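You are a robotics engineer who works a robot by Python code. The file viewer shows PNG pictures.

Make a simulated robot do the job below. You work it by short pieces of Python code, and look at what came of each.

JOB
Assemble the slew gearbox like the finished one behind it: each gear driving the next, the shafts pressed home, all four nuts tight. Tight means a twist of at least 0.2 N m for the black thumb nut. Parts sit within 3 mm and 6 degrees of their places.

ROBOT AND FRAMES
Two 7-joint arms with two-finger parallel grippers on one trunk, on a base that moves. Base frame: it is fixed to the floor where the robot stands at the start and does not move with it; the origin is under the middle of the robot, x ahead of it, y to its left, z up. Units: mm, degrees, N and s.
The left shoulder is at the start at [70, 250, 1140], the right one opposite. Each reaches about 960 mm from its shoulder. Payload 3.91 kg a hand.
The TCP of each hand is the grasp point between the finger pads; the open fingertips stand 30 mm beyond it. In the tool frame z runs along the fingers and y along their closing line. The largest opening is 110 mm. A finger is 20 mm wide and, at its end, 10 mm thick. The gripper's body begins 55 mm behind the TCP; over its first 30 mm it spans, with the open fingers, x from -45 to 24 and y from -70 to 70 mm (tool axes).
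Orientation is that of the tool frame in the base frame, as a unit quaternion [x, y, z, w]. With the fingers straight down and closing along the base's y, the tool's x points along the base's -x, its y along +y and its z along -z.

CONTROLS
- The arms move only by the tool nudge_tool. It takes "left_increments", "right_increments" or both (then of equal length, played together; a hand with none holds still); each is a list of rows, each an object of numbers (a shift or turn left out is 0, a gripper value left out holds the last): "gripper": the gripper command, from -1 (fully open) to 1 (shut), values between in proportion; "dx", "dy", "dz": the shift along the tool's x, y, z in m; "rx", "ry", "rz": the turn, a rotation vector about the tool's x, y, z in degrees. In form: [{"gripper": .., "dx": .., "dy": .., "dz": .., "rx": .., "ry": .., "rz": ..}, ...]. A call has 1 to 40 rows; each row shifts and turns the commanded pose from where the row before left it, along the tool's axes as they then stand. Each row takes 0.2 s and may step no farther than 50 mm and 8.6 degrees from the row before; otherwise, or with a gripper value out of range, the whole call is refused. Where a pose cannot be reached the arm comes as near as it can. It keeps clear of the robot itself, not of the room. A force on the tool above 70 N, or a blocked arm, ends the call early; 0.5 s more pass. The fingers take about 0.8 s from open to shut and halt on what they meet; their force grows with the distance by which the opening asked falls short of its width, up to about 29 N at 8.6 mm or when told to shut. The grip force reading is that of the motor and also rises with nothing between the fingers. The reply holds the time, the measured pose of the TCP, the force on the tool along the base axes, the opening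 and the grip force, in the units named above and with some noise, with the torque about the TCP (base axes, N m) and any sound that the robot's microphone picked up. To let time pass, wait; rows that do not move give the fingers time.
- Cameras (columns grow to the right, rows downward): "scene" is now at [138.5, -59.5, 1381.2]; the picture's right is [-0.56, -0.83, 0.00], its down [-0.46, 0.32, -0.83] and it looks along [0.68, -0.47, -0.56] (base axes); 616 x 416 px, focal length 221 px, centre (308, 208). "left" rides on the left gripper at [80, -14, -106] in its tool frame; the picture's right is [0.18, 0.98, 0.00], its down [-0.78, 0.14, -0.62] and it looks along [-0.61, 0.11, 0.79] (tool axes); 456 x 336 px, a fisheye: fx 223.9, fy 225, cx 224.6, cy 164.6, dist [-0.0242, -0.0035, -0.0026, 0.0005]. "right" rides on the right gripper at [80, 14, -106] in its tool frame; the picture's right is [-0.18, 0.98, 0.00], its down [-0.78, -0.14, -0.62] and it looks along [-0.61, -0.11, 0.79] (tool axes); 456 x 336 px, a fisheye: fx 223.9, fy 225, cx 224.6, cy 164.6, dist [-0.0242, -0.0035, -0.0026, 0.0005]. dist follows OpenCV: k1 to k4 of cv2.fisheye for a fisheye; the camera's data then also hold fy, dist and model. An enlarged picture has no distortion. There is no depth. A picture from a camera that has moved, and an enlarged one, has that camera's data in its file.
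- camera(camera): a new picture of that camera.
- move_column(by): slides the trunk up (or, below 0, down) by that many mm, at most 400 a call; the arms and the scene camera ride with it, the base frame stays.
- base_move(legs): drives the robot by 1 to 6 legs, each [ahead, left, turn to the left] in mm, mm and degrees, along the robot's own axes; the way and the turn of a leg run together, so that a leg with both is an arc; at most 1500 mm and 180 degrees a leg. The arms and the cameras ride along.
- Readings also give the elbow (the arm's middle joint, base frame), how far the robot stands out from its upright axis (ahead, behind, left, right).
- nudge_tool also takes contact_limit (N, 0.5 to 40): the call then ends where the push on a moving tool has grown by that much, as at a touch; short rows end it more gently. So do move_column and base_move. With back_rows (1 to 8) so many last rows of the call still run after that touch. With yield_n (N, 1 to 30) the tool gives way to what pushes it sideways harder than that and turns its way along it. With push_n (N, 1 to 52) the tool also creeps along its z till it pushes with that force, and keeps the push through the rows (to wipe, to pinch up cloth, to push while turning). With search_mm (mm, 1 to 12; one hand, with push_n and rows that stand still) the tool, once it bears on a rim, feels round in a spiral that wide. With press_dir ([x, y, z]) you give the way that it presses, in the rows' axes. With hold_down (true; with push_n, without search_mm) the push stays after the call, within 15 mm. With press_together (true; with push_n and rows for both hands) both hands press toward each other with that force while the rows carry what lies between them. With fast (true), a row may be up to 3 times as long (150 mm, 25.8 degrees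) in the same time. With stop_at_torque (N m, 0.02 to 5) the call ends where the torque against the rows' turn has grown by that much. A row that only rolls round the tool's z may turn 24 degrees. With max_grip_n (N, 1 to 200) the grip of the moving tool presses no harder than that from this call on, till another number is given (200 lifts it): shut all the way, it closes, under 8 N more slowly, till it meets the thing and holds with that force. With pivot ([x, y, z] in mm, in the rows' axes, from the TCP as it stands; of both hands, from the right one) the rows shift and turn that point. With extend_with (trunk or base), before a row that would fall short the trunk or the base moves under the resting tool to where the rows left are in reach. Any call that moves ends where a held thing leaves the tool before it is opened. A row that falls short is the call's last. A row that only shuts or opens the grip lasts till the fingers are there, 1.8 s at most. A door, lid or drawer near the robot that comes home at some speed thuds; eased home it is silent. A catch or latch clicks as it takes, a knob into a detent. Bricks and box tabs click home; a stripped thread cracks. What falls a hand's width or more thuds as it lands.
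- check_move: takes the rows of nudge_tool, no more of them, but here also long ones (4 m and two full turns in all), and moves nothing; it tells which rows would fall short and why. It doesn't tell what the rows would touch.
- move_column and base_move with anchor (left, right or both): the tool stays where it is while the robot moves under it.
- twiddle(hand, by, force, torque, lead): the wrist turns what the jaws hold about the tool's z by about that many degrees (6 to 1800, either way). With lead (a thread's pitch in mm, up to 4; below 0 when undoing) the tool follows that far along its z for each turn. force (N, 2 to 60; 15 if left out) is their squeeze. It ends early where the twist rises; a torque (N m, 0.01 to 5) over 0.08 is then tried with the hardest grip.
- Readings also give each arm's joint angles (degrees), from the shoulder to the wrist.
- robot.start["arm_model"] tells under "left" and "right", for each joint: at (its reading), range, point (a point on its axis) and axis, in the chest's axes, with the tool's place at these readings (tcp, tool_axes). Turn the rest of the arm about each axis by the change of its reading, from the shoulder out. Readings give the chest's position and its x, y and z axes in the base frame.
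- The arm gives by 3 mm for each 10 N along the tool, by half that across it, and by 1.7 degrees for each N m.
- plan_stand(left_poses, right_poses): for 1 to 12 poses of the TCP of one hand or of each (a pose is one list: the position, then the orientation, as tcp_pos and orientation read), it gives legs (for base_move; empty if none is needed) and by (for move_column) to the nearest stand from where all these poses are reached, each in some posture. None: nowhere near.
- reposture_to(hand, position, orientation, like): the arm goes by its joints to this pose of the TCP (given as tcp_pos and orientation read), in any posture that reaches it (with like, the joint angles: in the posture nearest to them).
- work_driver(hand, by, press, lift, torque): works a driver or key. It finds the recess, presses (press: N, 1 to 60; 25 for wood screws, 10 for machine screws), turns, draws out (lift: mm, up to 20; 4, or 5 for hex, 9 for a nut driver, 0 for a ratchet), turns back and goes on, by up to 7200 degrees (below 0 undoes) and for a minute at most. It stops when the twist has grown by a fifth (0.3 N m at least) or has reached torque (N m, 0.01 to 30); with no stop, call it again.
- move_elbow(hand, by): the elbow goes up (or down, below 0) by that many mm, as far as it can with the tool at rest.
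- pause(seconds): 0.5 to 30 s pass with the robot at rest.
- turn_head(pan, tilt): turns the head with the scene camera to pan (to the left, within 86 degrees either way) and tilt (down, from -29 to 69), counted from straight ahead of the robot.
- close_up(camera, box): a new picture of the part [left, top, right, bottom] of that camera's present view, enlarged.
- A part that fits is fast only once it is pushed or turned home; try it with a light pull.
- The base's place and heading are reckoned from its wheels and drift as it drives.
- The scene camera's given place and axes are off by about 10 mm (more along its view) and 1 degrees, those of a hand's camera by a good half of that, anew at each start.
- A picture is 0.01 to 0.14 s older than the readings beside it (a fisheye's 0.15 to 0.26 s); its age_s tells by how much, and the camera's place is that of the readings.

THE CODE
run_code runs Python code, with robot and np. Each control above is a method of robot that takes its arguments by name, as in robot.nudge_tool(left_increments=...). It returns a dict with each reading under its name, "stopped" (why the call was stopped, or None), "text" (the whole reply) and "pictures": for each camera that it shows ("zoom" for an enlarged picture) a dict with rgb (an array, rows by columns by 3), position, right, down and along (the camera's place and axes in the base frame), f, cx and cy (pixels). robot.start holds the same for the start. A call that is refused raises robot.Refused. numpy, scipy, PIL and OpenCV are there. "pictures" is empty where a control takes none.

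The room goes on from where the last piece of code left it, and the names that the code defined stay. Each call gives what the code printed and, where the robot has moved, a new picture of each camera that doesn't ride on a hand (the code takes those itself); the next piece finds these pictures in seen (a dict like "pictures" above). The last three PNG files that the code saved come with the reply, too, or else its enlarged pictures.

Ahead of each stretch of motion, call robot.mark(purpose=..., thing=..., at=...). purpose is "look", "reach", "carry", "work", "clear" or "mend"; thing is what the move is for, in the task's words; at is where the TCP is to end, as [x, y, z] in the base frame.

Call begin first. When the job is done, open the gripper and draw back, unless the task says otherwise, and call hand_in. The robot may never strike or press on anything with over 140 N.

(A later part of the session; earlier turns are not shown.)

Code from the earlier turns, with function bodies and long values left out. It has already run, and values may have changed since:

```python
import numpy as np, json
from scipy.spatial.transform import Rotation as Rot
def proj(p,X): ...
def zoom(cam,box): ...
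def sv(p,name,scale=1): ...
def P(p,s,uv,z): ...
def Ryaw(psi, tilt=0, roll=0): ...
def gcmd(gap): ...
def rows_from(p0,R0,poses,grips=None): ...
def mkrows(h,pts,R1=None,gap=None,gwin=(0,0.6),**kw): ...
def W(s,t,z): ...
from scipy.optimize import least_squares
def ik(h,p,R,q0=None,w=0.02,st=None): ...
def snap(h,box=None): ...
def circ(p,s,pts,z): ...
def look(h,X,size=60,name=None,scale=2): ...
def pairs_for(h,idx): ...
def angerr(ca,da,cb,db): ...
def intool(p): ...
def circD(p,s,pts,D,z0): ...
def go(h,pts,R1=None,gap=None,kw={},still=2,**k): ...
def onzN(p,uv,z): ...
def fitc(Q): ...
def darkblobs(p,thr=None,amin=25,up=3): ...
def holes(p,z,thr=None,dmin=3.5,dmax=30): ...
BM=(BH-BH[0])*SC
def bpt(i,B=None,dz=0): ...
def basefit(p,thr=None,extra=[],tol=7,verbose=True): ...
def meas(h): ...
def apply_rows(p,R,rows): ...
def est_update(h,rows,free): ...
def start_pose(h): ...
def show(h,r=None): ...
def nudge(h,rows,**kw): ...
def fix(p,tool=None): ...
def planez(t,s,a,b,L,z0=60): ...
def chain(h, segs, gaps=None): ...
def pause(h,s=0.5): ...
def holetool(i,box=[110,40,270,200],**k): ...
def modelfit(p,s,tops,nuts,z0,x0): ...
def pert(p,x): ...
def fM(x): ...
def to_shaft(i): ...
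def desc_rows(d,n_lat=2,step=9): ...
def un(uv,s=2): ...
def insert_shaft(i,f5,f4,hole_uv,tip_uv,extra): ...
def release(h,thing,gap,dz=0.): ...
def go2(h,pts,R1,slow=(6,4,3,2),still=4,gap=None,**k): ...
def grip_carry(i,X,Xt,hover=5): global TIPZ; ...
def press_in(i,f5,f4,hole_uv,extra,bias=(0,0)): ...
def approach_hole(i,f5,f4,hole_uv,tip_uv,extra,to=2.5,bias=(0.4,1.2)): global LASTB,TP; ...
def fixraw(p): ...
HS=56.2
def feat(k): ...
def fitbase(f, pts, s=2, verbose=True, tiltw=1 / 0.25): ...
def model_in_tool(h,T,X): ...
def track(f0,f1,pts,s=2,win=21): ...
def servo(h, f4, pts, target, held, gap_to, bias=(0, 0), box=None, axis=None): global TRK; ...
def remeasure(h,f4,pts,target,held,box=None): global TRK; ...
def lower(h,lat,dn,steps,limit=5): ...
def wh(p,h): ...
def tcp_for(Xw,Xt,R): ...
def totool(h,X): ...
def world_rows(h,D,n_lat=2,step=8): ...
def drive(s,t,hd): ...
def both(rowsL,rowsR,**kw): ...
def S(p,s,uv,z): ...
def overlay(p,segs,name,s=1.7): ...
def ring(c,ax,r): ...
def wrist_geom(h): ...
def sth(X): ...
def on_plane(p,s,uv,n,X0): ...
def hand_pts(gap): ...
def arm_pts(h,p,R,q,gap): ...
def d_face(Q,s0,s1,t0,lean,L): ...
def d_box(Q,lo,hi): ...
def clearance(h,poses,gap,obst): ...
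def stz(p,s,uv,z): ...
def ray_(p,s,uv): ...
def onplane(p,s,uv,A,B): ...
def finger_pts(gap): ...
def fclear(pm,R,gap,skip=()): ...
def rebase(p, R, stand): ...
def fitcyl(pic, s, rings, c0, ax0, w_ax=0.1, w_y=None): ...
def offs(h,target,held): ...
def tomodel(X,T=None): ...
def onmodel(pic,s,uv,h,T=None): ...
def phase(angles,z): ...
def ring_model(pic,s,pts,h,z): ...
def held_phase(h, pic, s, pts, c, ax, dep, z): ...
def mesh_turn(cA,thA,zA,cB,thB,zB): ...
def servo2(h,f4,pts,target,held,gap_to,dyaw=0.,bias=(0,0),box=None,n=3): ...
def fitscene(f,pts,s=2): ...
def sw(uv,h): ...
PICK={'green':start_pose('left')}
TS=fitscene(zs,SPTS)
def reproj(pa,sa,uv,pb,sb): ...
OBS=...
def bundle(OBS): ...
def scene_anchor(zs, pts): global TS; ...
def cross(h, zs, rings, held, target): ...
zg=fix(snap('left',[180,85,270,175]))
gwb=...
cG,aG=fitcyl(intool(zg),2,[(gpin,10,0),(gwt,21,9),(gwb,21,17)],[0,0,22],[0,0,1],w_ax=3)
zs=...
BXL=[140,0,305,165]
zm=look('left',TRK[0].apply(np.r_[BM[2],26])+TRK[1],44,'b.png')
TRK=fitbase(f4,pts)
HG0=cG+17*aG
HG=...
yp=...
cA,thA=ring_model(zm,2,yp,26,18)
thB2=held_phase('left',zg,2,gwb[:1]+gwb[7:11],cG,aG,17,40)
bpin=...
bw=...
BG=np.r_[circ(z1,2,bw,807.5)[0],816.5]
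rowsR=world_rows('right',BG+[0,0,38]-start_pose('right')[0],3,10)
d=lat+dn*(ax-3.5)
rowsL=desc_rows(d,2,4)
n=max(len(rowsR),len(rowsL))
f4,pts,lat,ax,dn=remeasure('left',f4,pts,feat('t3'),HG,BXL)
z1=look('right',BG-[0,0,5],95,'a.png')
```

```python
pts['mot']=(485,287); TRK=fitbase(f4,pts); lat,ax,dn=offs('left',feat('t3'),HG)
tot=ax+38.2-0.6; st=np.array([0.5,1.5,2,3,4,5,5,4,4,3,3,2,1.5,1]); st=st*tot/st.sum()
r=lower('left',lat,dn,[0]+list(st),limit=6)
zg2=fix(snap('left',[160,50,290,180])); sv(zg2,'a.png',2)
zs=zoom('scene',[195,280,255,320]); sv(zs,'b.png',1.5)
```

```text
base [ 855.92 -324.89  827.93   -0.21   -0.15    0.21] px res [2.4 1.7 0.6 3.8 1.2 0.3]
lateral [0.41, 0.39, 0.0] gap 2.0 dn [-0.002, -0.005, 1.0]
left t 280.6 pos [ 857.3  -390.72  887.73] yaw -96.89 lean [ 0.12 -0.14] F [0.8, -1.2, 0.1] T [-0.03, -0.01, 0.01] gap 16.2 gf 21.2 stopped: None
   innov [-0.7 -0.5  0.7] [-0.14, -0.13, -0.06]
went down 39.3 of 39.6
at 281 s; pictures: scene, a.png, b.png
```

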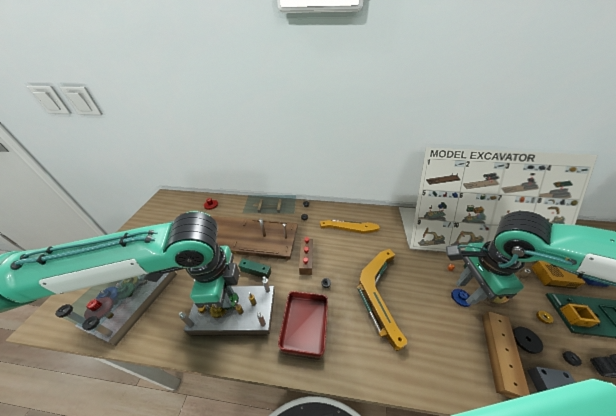

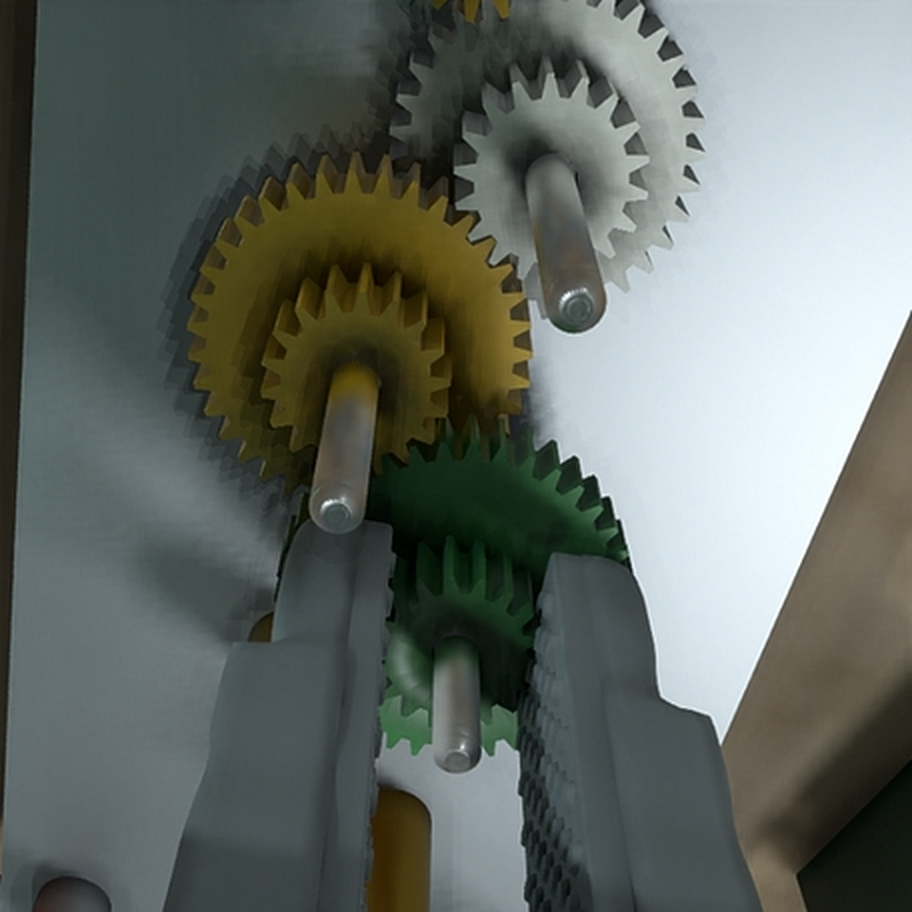

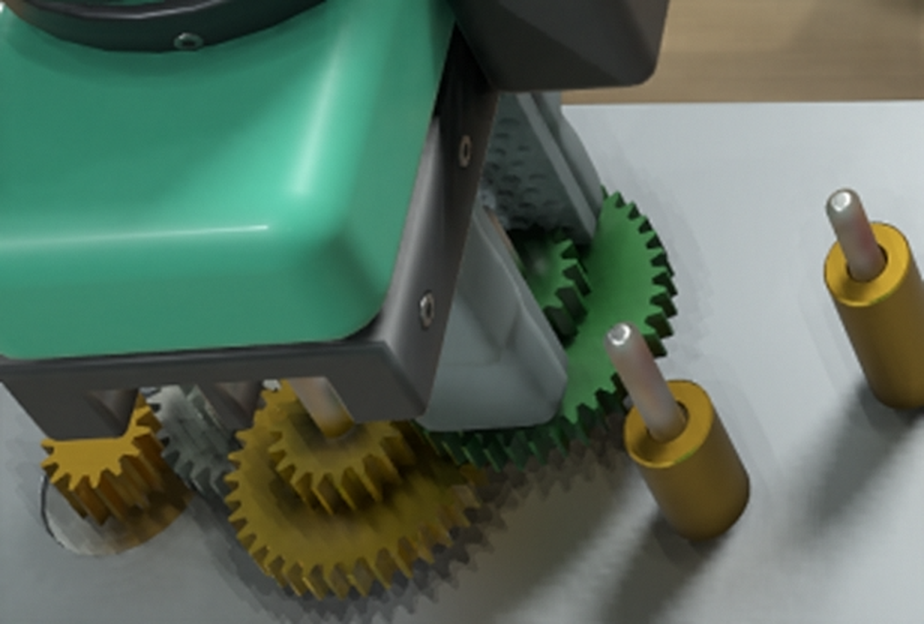

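```python
bpin=[(499,399),(544,416),(581,440),(603,477),(609,520),(601,559),(579,593),(545,619),(504,632),(462,632),(421,619),(387,595),(362,561),(352,521),(357,480),(378,444),(412,415),(455,401)]
bw=[(477,175),(521,179),(563,189),(602,203),(643,226),(675,250),(705,280),(729,311),(748,348),(433,179),(392,189),(352,206),(314,228),(280,253),(252,284),(228,317),(212,353),(201,391),(197,430),(198,468),(262,604),(284,631),(312,654),(343,674),(377,690),(412,701),(449,706),(486,708),(523,706),(559,698),(594,686),(628,671),(659,651),(688,627),(712,600)]
c,ax=fitcyl(intool(z1),2,[(bpin,10,0),(bw,23,9)],[0,0,38],[0,0,1],w_ax=5)
d=np.array([c[0]+1,c[1],c[2]+9-31.0]); print(d)
if np.linalg.norm(d[:2])<5 and 12<d[2]<19:
    robot.mark(purpose='reach',thing='blue gear',at=[float(BG[0]),float(BG[1]),839.])
    rowsR=desc_rows(d,2,6)+[{}]
    r=both([dict(gripper=gcmd(26))],rowsR)
    r=nudge('right',[dict(gripper=1.)],max_grip_n=25)
    zb=fix(snap('right',[180,80,280,180])); sv(zb,'a.png',2); PICK['blue']=start_pose('right')
    zr=zoom('scene',[190,185,320,235]); sv(zr,'b.png',2)
```

```text
top [-0.17, -1.18, 38.47] axis [0.008, -0.002, 1.0] dtilt [0.1 0.4] rms mm 0.113
[ 0.8 -1.2 16.5]
left t 281.9 pos [ 857.57 -389.98  887.55] yaw -96.89 lean [ 0.13 -0.14] F [0.8, 0.3, -1.3] T [0.03, 0.01, -0.04] gap 26.3 gf 0.1 stopped: None
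    [75.3, 41.1, -84.2, 129.1, 78.6, -93.6, -9.9] [164.4  -0.6] 1058.8
right t 281.9 pos [ 781.89 -960.69  838.55] yaw -96.80 lean [ 0.18 -0.01] F [-0.2, 0.7, 0.1] T [0.01, 0.01, 0.05] gap 34.3 gf 0.1 stopped: None
    [65.7, 96.0, -87.7, 133.1, -103.8, 72.2, -43.8] [1351.7    3.4] 1147.3
right t 283.1 pos [ 781.4  -960.77  838.42] yaw -96.75 lean [0.14 0.08] F [-0.2, -0.4, 0.1] T [0.05, 0.0, 0.02] gap 16.4 gf 21.5 stopped: None
   innov [-1.  -0.1 -0.3] [0.15, 0.23, -0.12]
   meanF [-0.1, -0.05, 0.15]
at 283 s; pictures: scene, a.png, b.png
```

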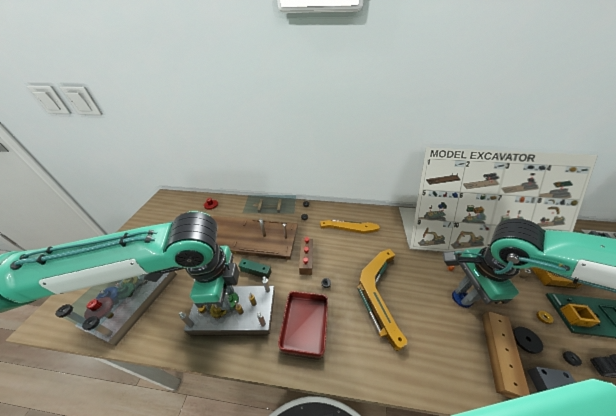

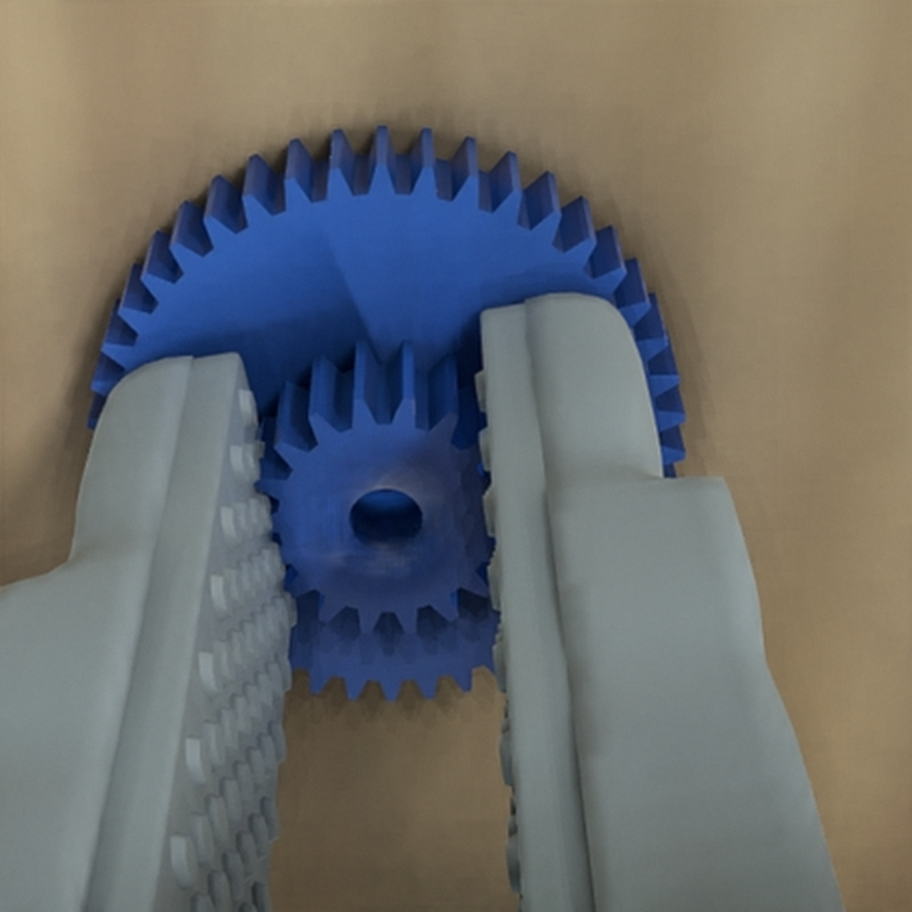

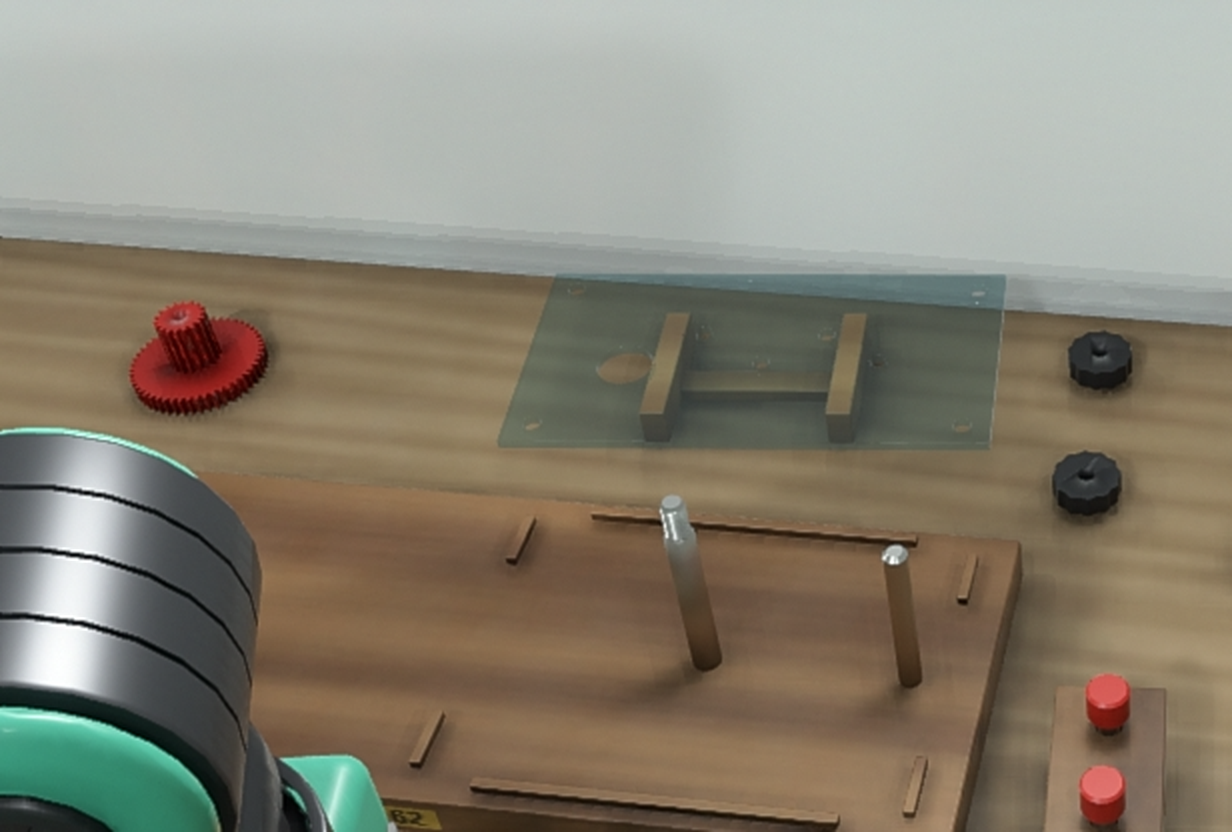

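```python
def sw2(pic,uv,z): return TRK[0].apply(onmodel(pic,2,uv,z-828,TS))+TRK[1]
for nm,uv,z in (('red',(181,316),828),('redwheel',(199,361),808),('B1',(1100,351),810),('B2',(1087,474),810),('cvFL',(499,443),830),('cvFR',(991,443),830),('cvBL',(557,275),830),('cvBR',(1005,275),830)):
    print(nm,P(zr,2,uv,z),sw2(zr,uv,z),sth(sw2(zr,uv,z))[0])
RED=sw2(zr,(199,361),808)
for yaw,tilt in ((0,0),(0,10),(0,15),(0,20),(5,25)):
    R=Ryaw(yaw,tilt); p=tcp_for(np.r_[RED[:2],816],[2,0,30],R); q,e=ik('left',p,R); print(yaw,tilt,np.round(q),round(e,1))
bp=[(406,399),(358,400),(312,416),(275,447),(449,419),(324,620),(366,632),(409,633),(452,621)]
bwt=[(381,165),(428,167),(474,174),(518,188),(556,213),(594,240),(336,168),(291,179),(248,194),(208,218),(172,246),(143,278),(120,314),(103,351),(92,389),(622,272),(649,305),(668,343),(679,381),(684,420),(682,460),(314,694),(352,698),(390,699),(428,696),(466,690)]
bwb=[(382,126),(427,129),(471,138),(512,152),(550,173),(583,197),(612,227),(636,259),(337,130),(294,139),(254,156),(218,177),(185,202),(158,232),(135,265)]
cB,aB=fitcyl(intool(zb),2,[(bp,10,0),(bwt,23,9),(bwb,23,17)],[0,0,22],[0,0,1],w_ax=3); HB0=cB+17*aB; print(HB0)
```

```text
red [1285.2 -279.7  828. ] [1282.6 -274.4  826.2] [279.2 518.   26.2]
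redwheel [1280.5 -281.6  808. ] [1277.8 -275.9  806.3] [282.1 513.8   6.3]
B1 [1220.8 -639.9  810. ] [1212.7 -632.6  809.5] [643.  548.9   9.5]
B2 [1151.5 -623.1  810. ] [1144.8 -616.4  809.7] [646.  479.1   9.7]
cvFL [1185.5 -408.   830. ] [1181.5 -403.2  828.9] [430.9 456.   28.9]
cvFR [1153.6 -587.6  830. ] [1147.3 -581.6  829.6] [611.9 472.   29.6]
cvBL [1283. -427.  830.] [1277.6 -421.9  828.6] [422.6 553.6  28.6]
cvBR [1251.2 -606.1  830. ] [1243.  -599.4  829.3] [602.8 569.   29.3]
0 0 [ 82.   2. -82.   6.  81. -82.   4.] 3.7
0 10 [ 79.  18. -80.  39.  74. -77.  21.] 0.0
0 15 [ 77.  22. -79.  48.  70. -73.  26.] 0.0
0 20 [ 75.  25. -78.  54.  66. -70.  30.] 0.0
5 25 [ 74.  27. -77.  60.  59. -68.  40.] 0.0
top [-1.38, 0.03, 21.71] axis [0.004, -0.005, 1.0] dtilt [0.3 0.2] rms mm 0.156
[-1.3 -0.  38.7]
at 283 s; pictures: none, as the robot has not moved
```

```python
RRd=Ryaw(-30,12); ph=tcp_for(np.r_[RED[:2],828+20],[2,0,30],RRd)
p0=start_pose('left')[0]
rowsL=mkrows('left',[p0+[0,0,85],ph+[-40,0,85],ph],RRd,gap=36,gwin=(0.3,0.8),blend=45,rwin=(0.18,0.9),step=40)+[{}]*3
HB=HB0+1.0*np.array([-0.5,-0.1,1.]); RB4=Ryaw(-97); tg=TRK[0].apply(feat('t4'))+TRK[1]+[2,0,0]; p4=tcp_for(tg+[0,0,9],HB,RB4)
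p0=start_pose('right')[0]
rowsR=mkrows('right',[p0+[0,0,125],W(880,245,970),p4+[0,-10,42],p4+[0,0,12]],RB4,blend=45,step=42)
rowsR=rowsR+[dict(dz=s_/1000) for s_ in (5,4,3)]+[{}]*4
print(len(rowsL),len(rowsR))
robot.mark(purpose='carry',thing='blue gear',at=[float(x) for x in p4-[0,0,38]])
r=both(rowsL,rowsR)
if r:
    BX=[140,0,305,165]; f4=fix(snap('right',BX)); sv(f4,'a.png',2)
    zm=look('right',TRK[0].apply(np.r_[BM[3],35])+TRK[1],48,'b.png')
    zs=zoom('scene',[205,280,265,320]); sv(zs,'c.png',2)
```

```text
19 26
left t 289.1 pos [1275.7  -276.02  876.29] yaw -30.08 lean [10.29 -5.91] F [0.1, 0.2, -0.8] T [-0.01, 0.02, 0.0] gap 35.7 gf 0.2 stopped: None
    [79.2, 21.1, -76.1, 43.3, 77.5, -77.6, -9.4] [260.   98.5] 1077.5
right t 289.1 pos [ 837.66 -412.63  933.08] yaw -96.90 lean [-0.    0.06] F [-0.2, 0.4, -0.7] T [0.01, 0.05, -0.01] gap 16.4 gf 21.7 stopped: None
    [84.0, 3.9, -87.1, 109.7, -95.2, 94.2, 22.2] [861.2 297.6] 1099.6
at 289 s; pictures: scene, a.png, b.png, c.png
```

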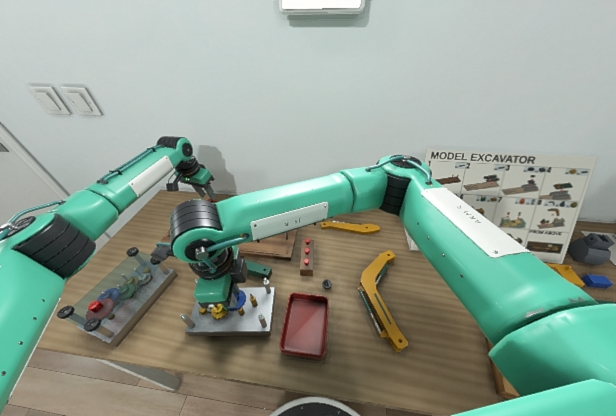

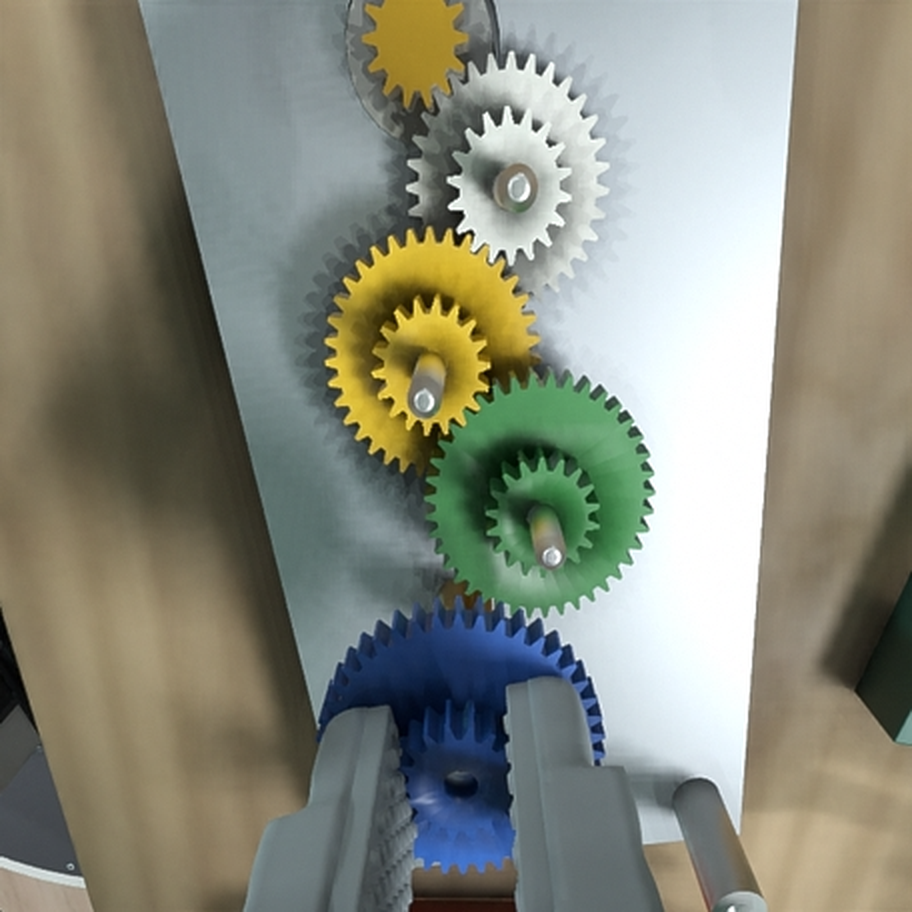

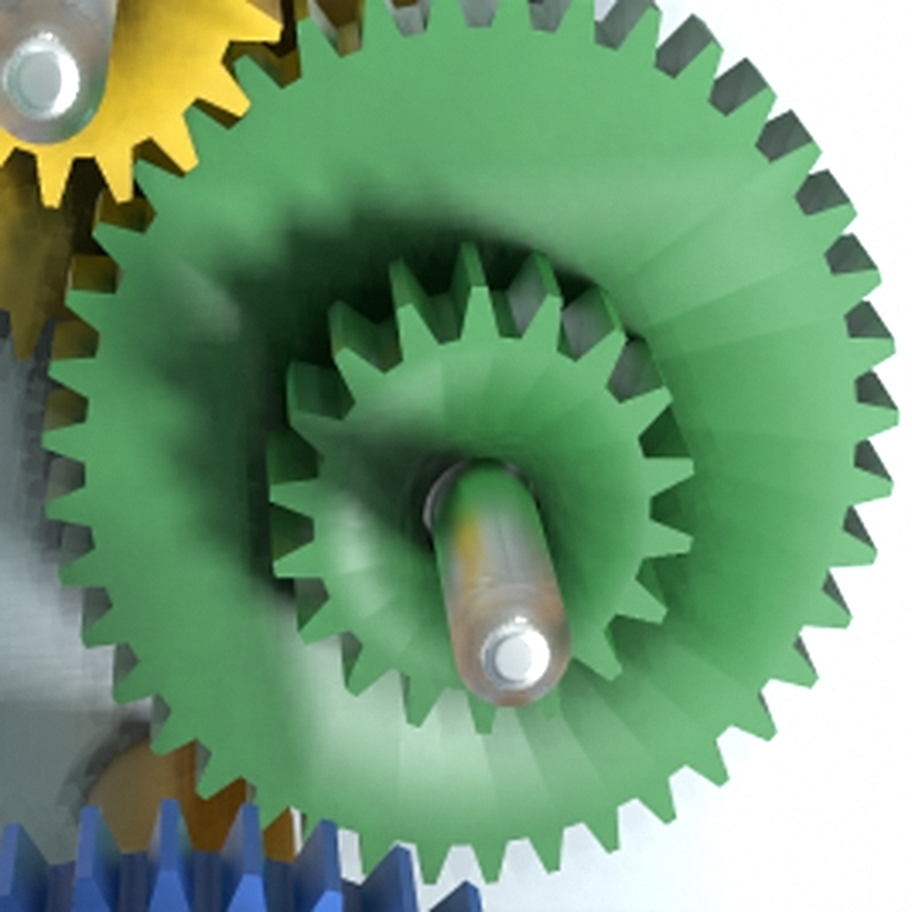

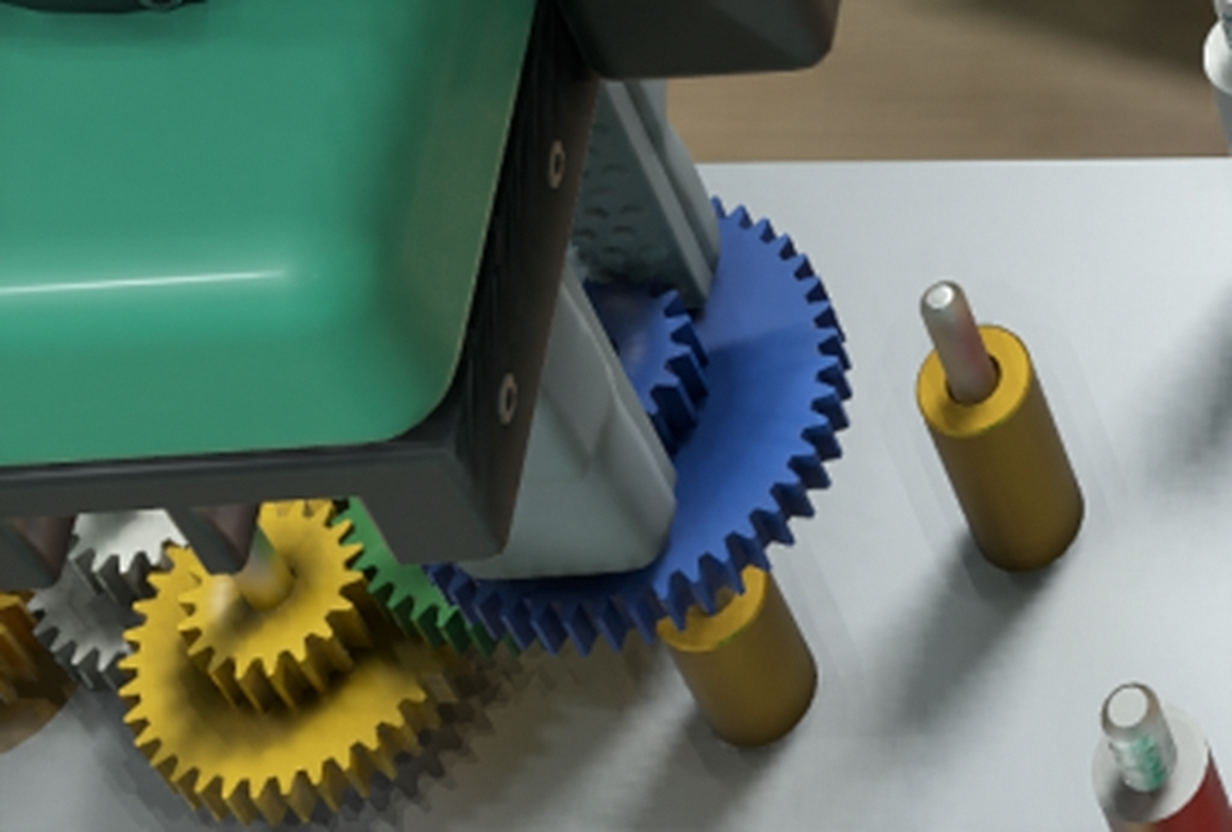

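```python
zq=fix(snap('right',[150,130,310,200])); sv(zq,'a.png',2)
print({k:np.round(proj(zq,TRK[0].apply(feat(k))+TRK[1])[0]*2) for k in ['sBR','sFR','t5','cBR','cFR']})
zr=look('left',np.r_[RED[:2],815],110,'b.png')
```

```text
{'sBR': array([791., 502.]), 'sFR': array([282., 551.]), 't5': array([558., 350.]), 'cBR': array([770., 348.]), 'cFR': array([260., 403.])}
at 289 s; pictures: a.png, b.png
```

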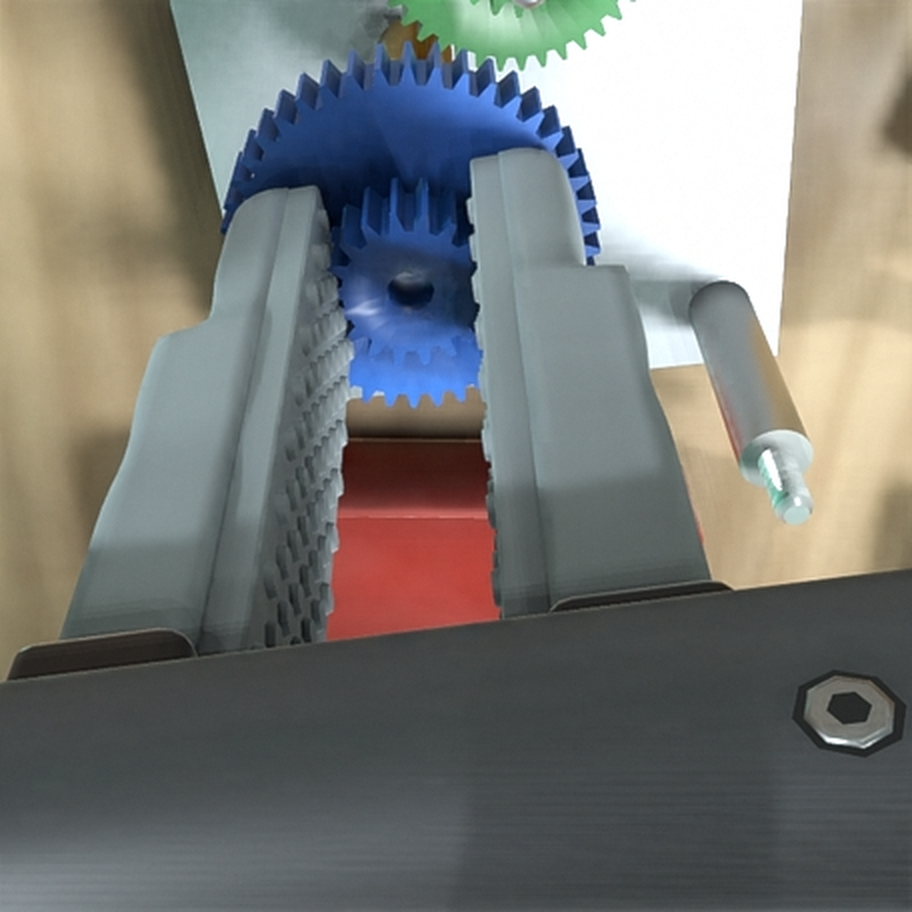

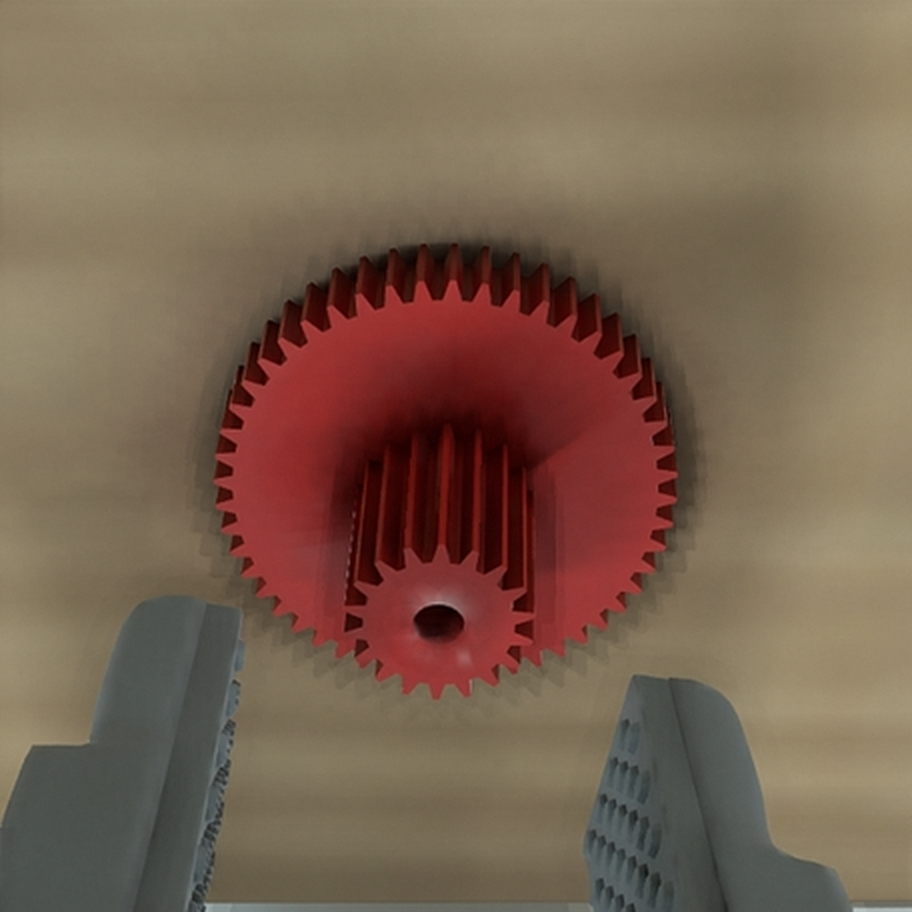

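```python
pts={'mot':(416,40),'t1':(517,188),'t2':reproj(zm,2,(42,81),f4,2),'t3':reproj(zm,2,(515,657),f4,2),'sBR':reproj(zq,2,(796,512),f4,2)}
TRK=fitbase(f4,pts); OBS.append((f4,dict(pts),0.5))
scene_anchor(zs,{'t5':(941,296),'sFR':(1128,705)})
HB=cross('right',zs,[([(849,364),(850,394),(846,425),(840,455),(828,486),(811,514),(792,543),(741,593),(712,612),(681,628),(649,642),(617,651),(585,654),(553,653),(520,650)],23,0),([(718,200),(742,206),(766,220),(786,236),(805,257),(817,281),(828,307),(834,333),(834,363),(831,393),(824,423),(812,454),(798,483),(778,512),(754,539)],23,8),([(676,290),(692,320),(693,353),(680,386),(655,414)],10,17)],HB0,feat('t4'))
print(HB0,HB); lat,ax,dn=offs('right',feat('t4'),HB)
gp=[(479,287),(553,297),(620,333),(669,392),(693,467),(692,545),(664,617),(613,678),(485,732),(416,726),(353,693),(303,637),(274,569),(272,492),(292,415),(339,349),(403,304)]
cA,thA=ring_model(zm,2,gp,35,18); print(BM[3])
thB=held_phase('right',zb,2,bwb[:8],cB,aB,17,44)
dyaw=mesh_turn(BM[3],thA,18,BM[4],thB,44)
rp=[(442,545),(475,550),(504,567),(525,588),(534,614),(532,640),(518,664),(496,683),(468,695),(437,699),(406,693),(378,680),(357,659),(345,634),(345,607),(356,581),(378,560),(409,547)]
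rw=[(453,281),(484,285),(516,290),(546,301),(574,315),(599,333),(621,353),(641,374),(657,398),(669,421),(676,446),(678,472),(677,498),(672,524),(664,548),(653,570),(640,590),(624,609),(421,282),(390,286),(359,293),(331,305),(304,320),(279,340),(258,359),(241,382),(228,405),(219,430),(215,455),(214,481),(216,506),(222,530),(230,553),(243,575),(257,596),(274,614),(294,632)]
cc,D=circ(zr,2,rw,807.5); print(cc,D,circD(zr,2,rw,52,808),circD(zr,2,rp,20,828))
Q=np.array([P(zr,2,uv,807.5)[:2] for uv in rw]); print([(z,round(float(phase(np.arctan2(*(Q-cc).T[::-1]),z)[1]),2)) for z in range(47,54)])
for z_ in (826,828,830): print(z_,circ(zr,2,rp,z_))
```

```text
base [ 857.68 -326.4   828.37   -0.64   -0.19    0.03] px res [0.5 2.  1.6 0.6 0.5]
shift [ 0.7 -0.  -1.1] res [ 0.2 -0.4 -0.2  0.4]
hand only [0.83, 1.54, 9.51] | both: scene [0.93, 0.22, 7.51] hand [0.53, 0.56, 7.51] rms 0.18
[-1.3 -0.  38.7] [-2.5 -0.  40.7]
lateral [-0.47, -0.68, -0.0] gap 7.5 dn [-0.004, -0.0, 1.0]
ring centre [1.72, -67.28] D 20.15 phase -3.0 q 0.99
[  1.8 -67.2]
held phase 0.7 q 0.99
centre distance 31.24 turn 3.33 deg (0.41 tooth)
[1282.3 -278.5] 52.26927671141739 [1281.8 -278.3  808.3] [1282.2 -278.4  829.6]
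[(47, 0.08), (48, 0.26), (49, 0.29), (50, 0.98), (51, 0.33), (52, 0.2), (53, 0.1)]
826 (array([1284.8, -279.5]), np.float64(20.5250452020773))
828 (array([1283.4, -278.9]), np.float64(20.22992666522826))
830 (array([1281.9, -278.3]), np.float64(19.93480812843414))
at 289 s; pictures: none, as the robot has not moved
```

```python
def servo_rows(h,target,held,gap_to,dyaw=0.,bias=(0,0),n=3):
    p0,R0=start_pose(h); tg=TRK[0].apply(np.array(target,float)+[0,0,gap_to])+TRK[1]+np.r_[bias,0]; X0=p0+R0.apply(held); ps=[]
    for i in range(1,n+1):
        f=min(1,i/max(1,n-1)); R=Rot.from_euler('z',dyaw*f,degrees=True)*R0; X=X0+(tg-X0)*[f,f,i/n]; ps.append((tcp_for(X,held,R),R))
    return rows_from(p0,R0,ps)
RED=np.array([1282.2,-278.4,829.5]); pL,RL=start_pose('left')
pg=tcp_for(np.r_[RED[:2],815],[1.5,0,30],RL); print(pg-pL)
rowsL=world_rows('left',pg-pL,2,8); rowsR=servo_rows('right',feat('t4'),HB,3,3.3,bias=(0,-0.6))
n=max(len(rowsR),len(rowsL)); r=both(rowsL+[{}]*(n+3-len(rowsL)),rowsR+[{}]*(n+3-len(rowsR)))
pts.pop('mot'); pts.pop('sBR')
f5=fix(snap('right',BX)); sv(f5,'a.png',2); q=track(f4,f5,pts); print(q)
zq=fix(snap('right',[150,130,310,200])); sv(zq,'b.png',2)
zr=fix(snap('left',[165,70,285,190])); sv(zr,'c.png',2)
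```

```text
[  2.4  -0.  -31.6]
left t 290.8 pos [1278.19 -276.31  844.12] yaw -30.12 lean [10.26 -5.87] F [0.6, -0.3, 0.4] T [-0.01, -0.01, -0.01] gap 35.7 gf 0.1 stopped: None
    [77.0, 19.7, -75.8, 40.7, 76.7, -75.1, -10.8] [267.1 102.7] 1060.9
right t 290.8 pos [ 837.09 -413.34  928.59] yaw -93.63 lean [-0.05  0.03] F [-0.6, -1.0, -1.0] T [-0.02, 0.0, 0.02] gap 16.4 gf 21.9 stopped: None
    [83.7, 4.1, -87.6, 109.6, -95.5, 93.9, 18.9] [866.  295.9] 1100.2
{'t2': (np.float64(435.6854466813771), np.float64(382.46254350163446)), 't3': (np.float64(558.6979725912943), np.float64(552.4129064585879))}
at 291 s; pictures: scene, a.png, b.png, c.png
```

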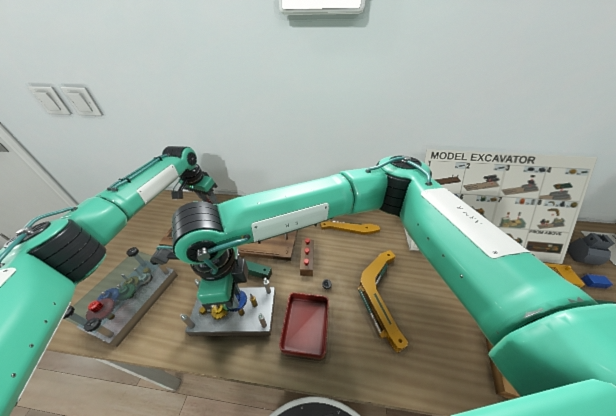

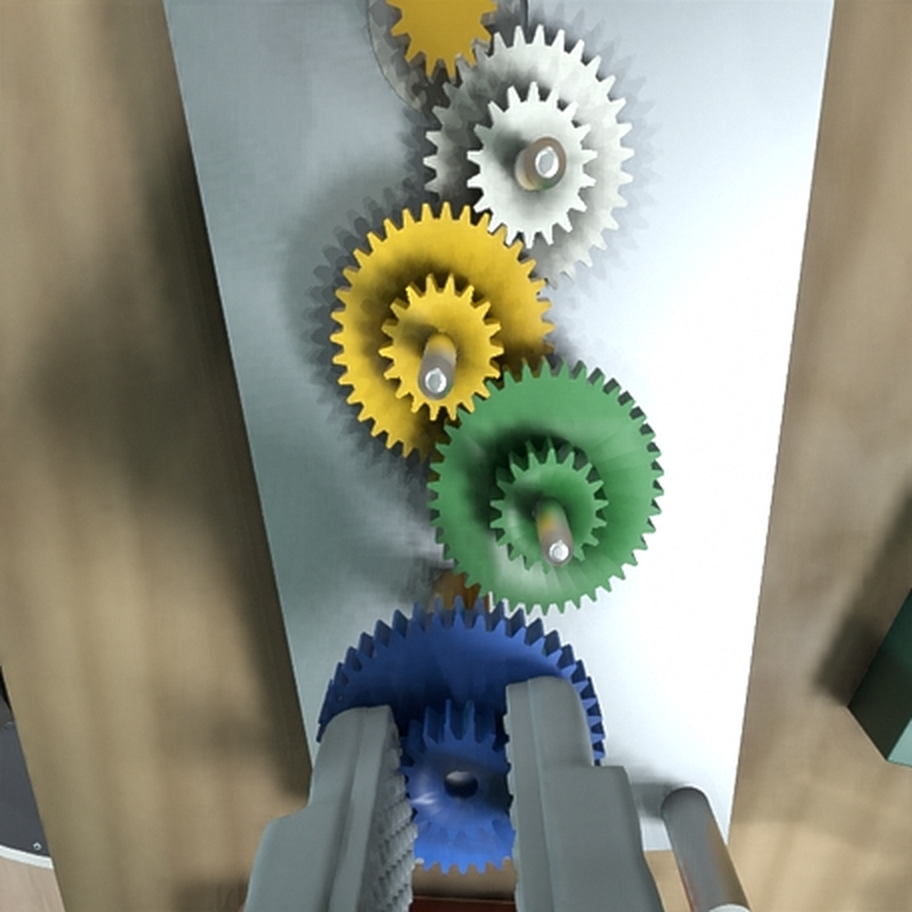

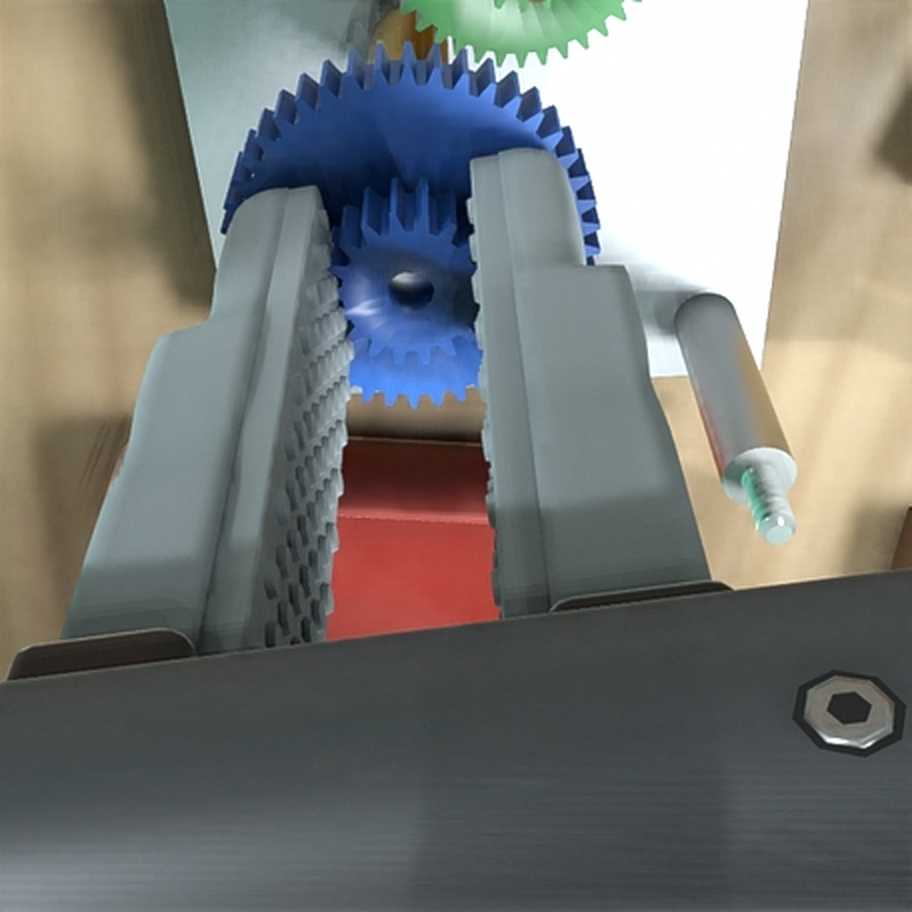

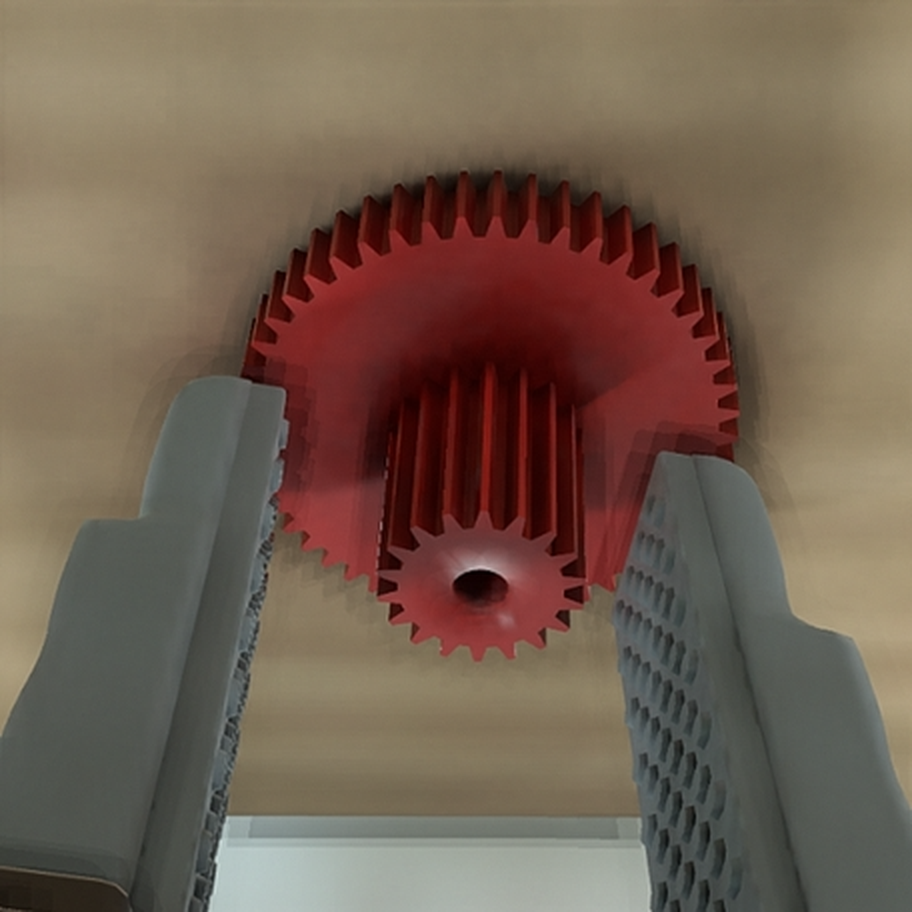

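```python
pts={'t1':(546,162),'t2':(435.5,381),'t3':(558.7,552),'sBR':reproj(zq,2,(779,533),f5,2)}
TRK=fitbase(f5,pts); lat,ax,dn=offs('right',feat('t4'),HB)
```

```text
base [ 857.02 -323.71  829.09   -0.56    0.     -0.  ] px res [0.9 1.5 0.3 0.2]
lateral [2.76, -1.02, 0.0] gap 2.6 dn [-0.0, 0.001, 1.0]
at 291 s; pictures: none, as the robot has not moved
```

```python
zs=zoom('scene',[205,280,265,320]); sv(zs,'c.png',2)
```

```text
at 291 s; pictures: c.png
```

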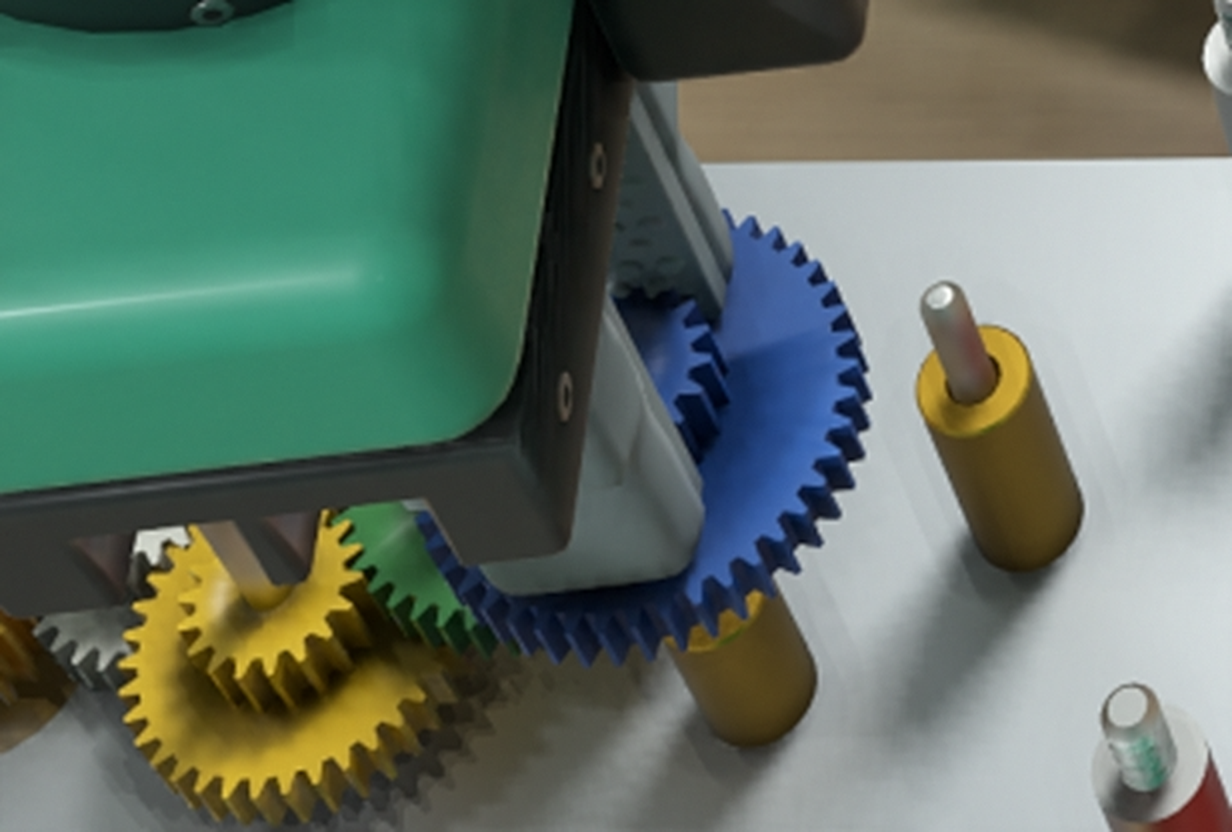

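```python
scene_anchor(zs,{'t5':(941,296),'sFR':(1128,705)})
rings=[([(871,397),(868,427),(864,458),(854,487),(839,517),(820,546),(797,571),(745,618),(714,636),(684,648),(651,659),(619,665),(587,666),(555,663),(526,654)],23,0),([(727,211),(753,217),(778,229),(800,244),(820,263),(835,284),(846,310),(854,338),(857,365),(855,394),(850,425),(841,456),(826,487),(806,515),(784,541)],23,8),([(693,302),(712,332),(714,365),(704,397),(682,423)],10,17)]
H_=cross('right',zs,rings,HB,feat('t4')); print(H_)
for hb in (1,2,3,4,5,6):
    Q=[(onmodel(zs,2,uv,HS+hb+dz,TS)[:2],r_) for pp,r_,dz in rings for uv in pp]; X=np.array([q for q,_ in Q]); rr=np.array([r_ for _,r_ in Q])
    print(hb,np.round(least_squares(lambda x:np.linalg.norm(X-x,axis=1)-rr,BM[4],loss='soft_l1',f_scale=0.15).x-BM[4],2).tolist())
za=fix(snap('right',[190,20,290,120])); sv(za,'a.png',2)
```

```text
shift [ 0.2  0.2 -0.5] res [ 0.3 -0.2 -0.2  0.2]
hand only [0.87, -2.81, 2.61] | both: scene [0.6, -1.38, 4.61] hand [1.12, -1.81, 4.61] rms 0.16
[-1.3 -0.1 38.7]
1 [2.39, -0.62]
2 [1.89, -0.83]
3 [1.4, -1.04]
4 [0.9, -1.25]
5 [0.41, -1.46]
6 [-0.08, -1.68]
at 291 s; pictures: a.png
```

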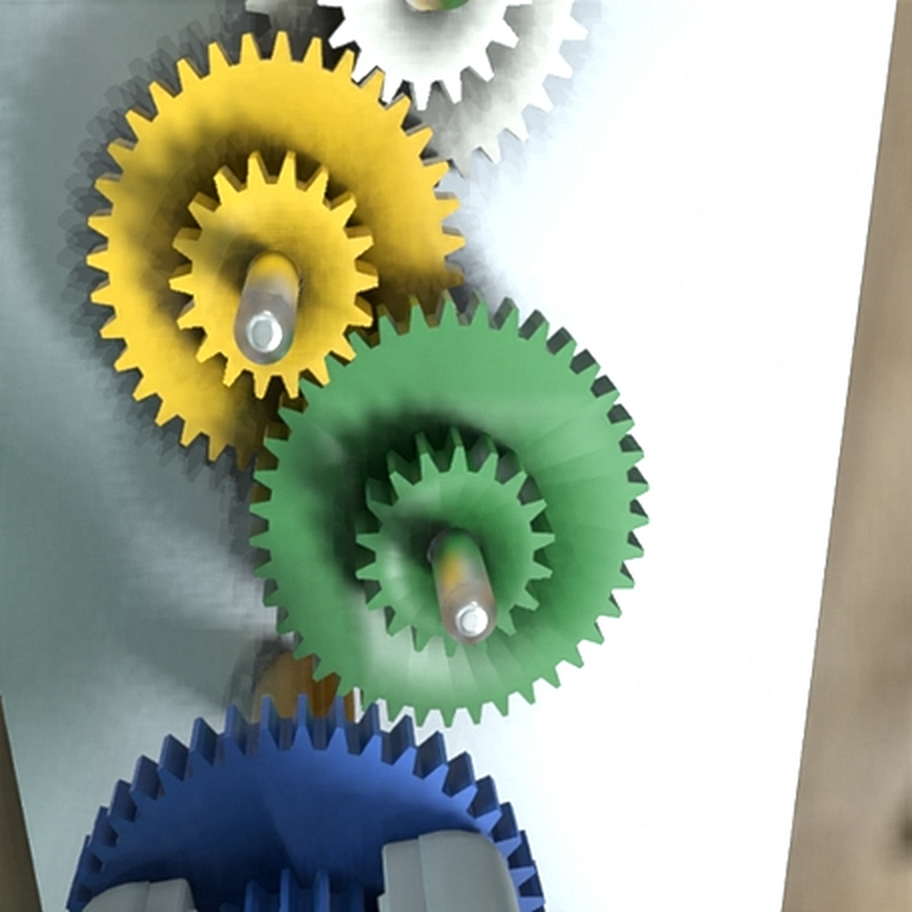

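```python
print(reproj(za,2,(263,332),f5,2),reproj(za,2,(470,621),f5,2),pts)
f6=fix(snap('right',BX)); print(track(f5,f6,{k:pts[k] for k in ('t1','t2','t3')}))
zs=zoom('scene',[175,270,280,340]); sv(zs,'a.png',2)
```

```text
(np.float64(435.09286639047053), np.float64(380.73916364577906)) (np.float64(557.9689668565503), np.float64(552.2908208182287)) {'t1': (546, 162), 't2': (435.5, 381), 't3': (558.7, 552), 'sBR': (np.float64(741.1301727000996), np.float64(969.9247592162073))}
{'t1': (np.float64(545.8883041660794), np.float64(162.10067695930275)), 't2': (np.float64(435.5285357984942), np.float64(381.1298221242005)), 't3': (np.float64(558.7644433567195), np.float64(551.9633270101967))}
at 291 s; pictures: a.png
```

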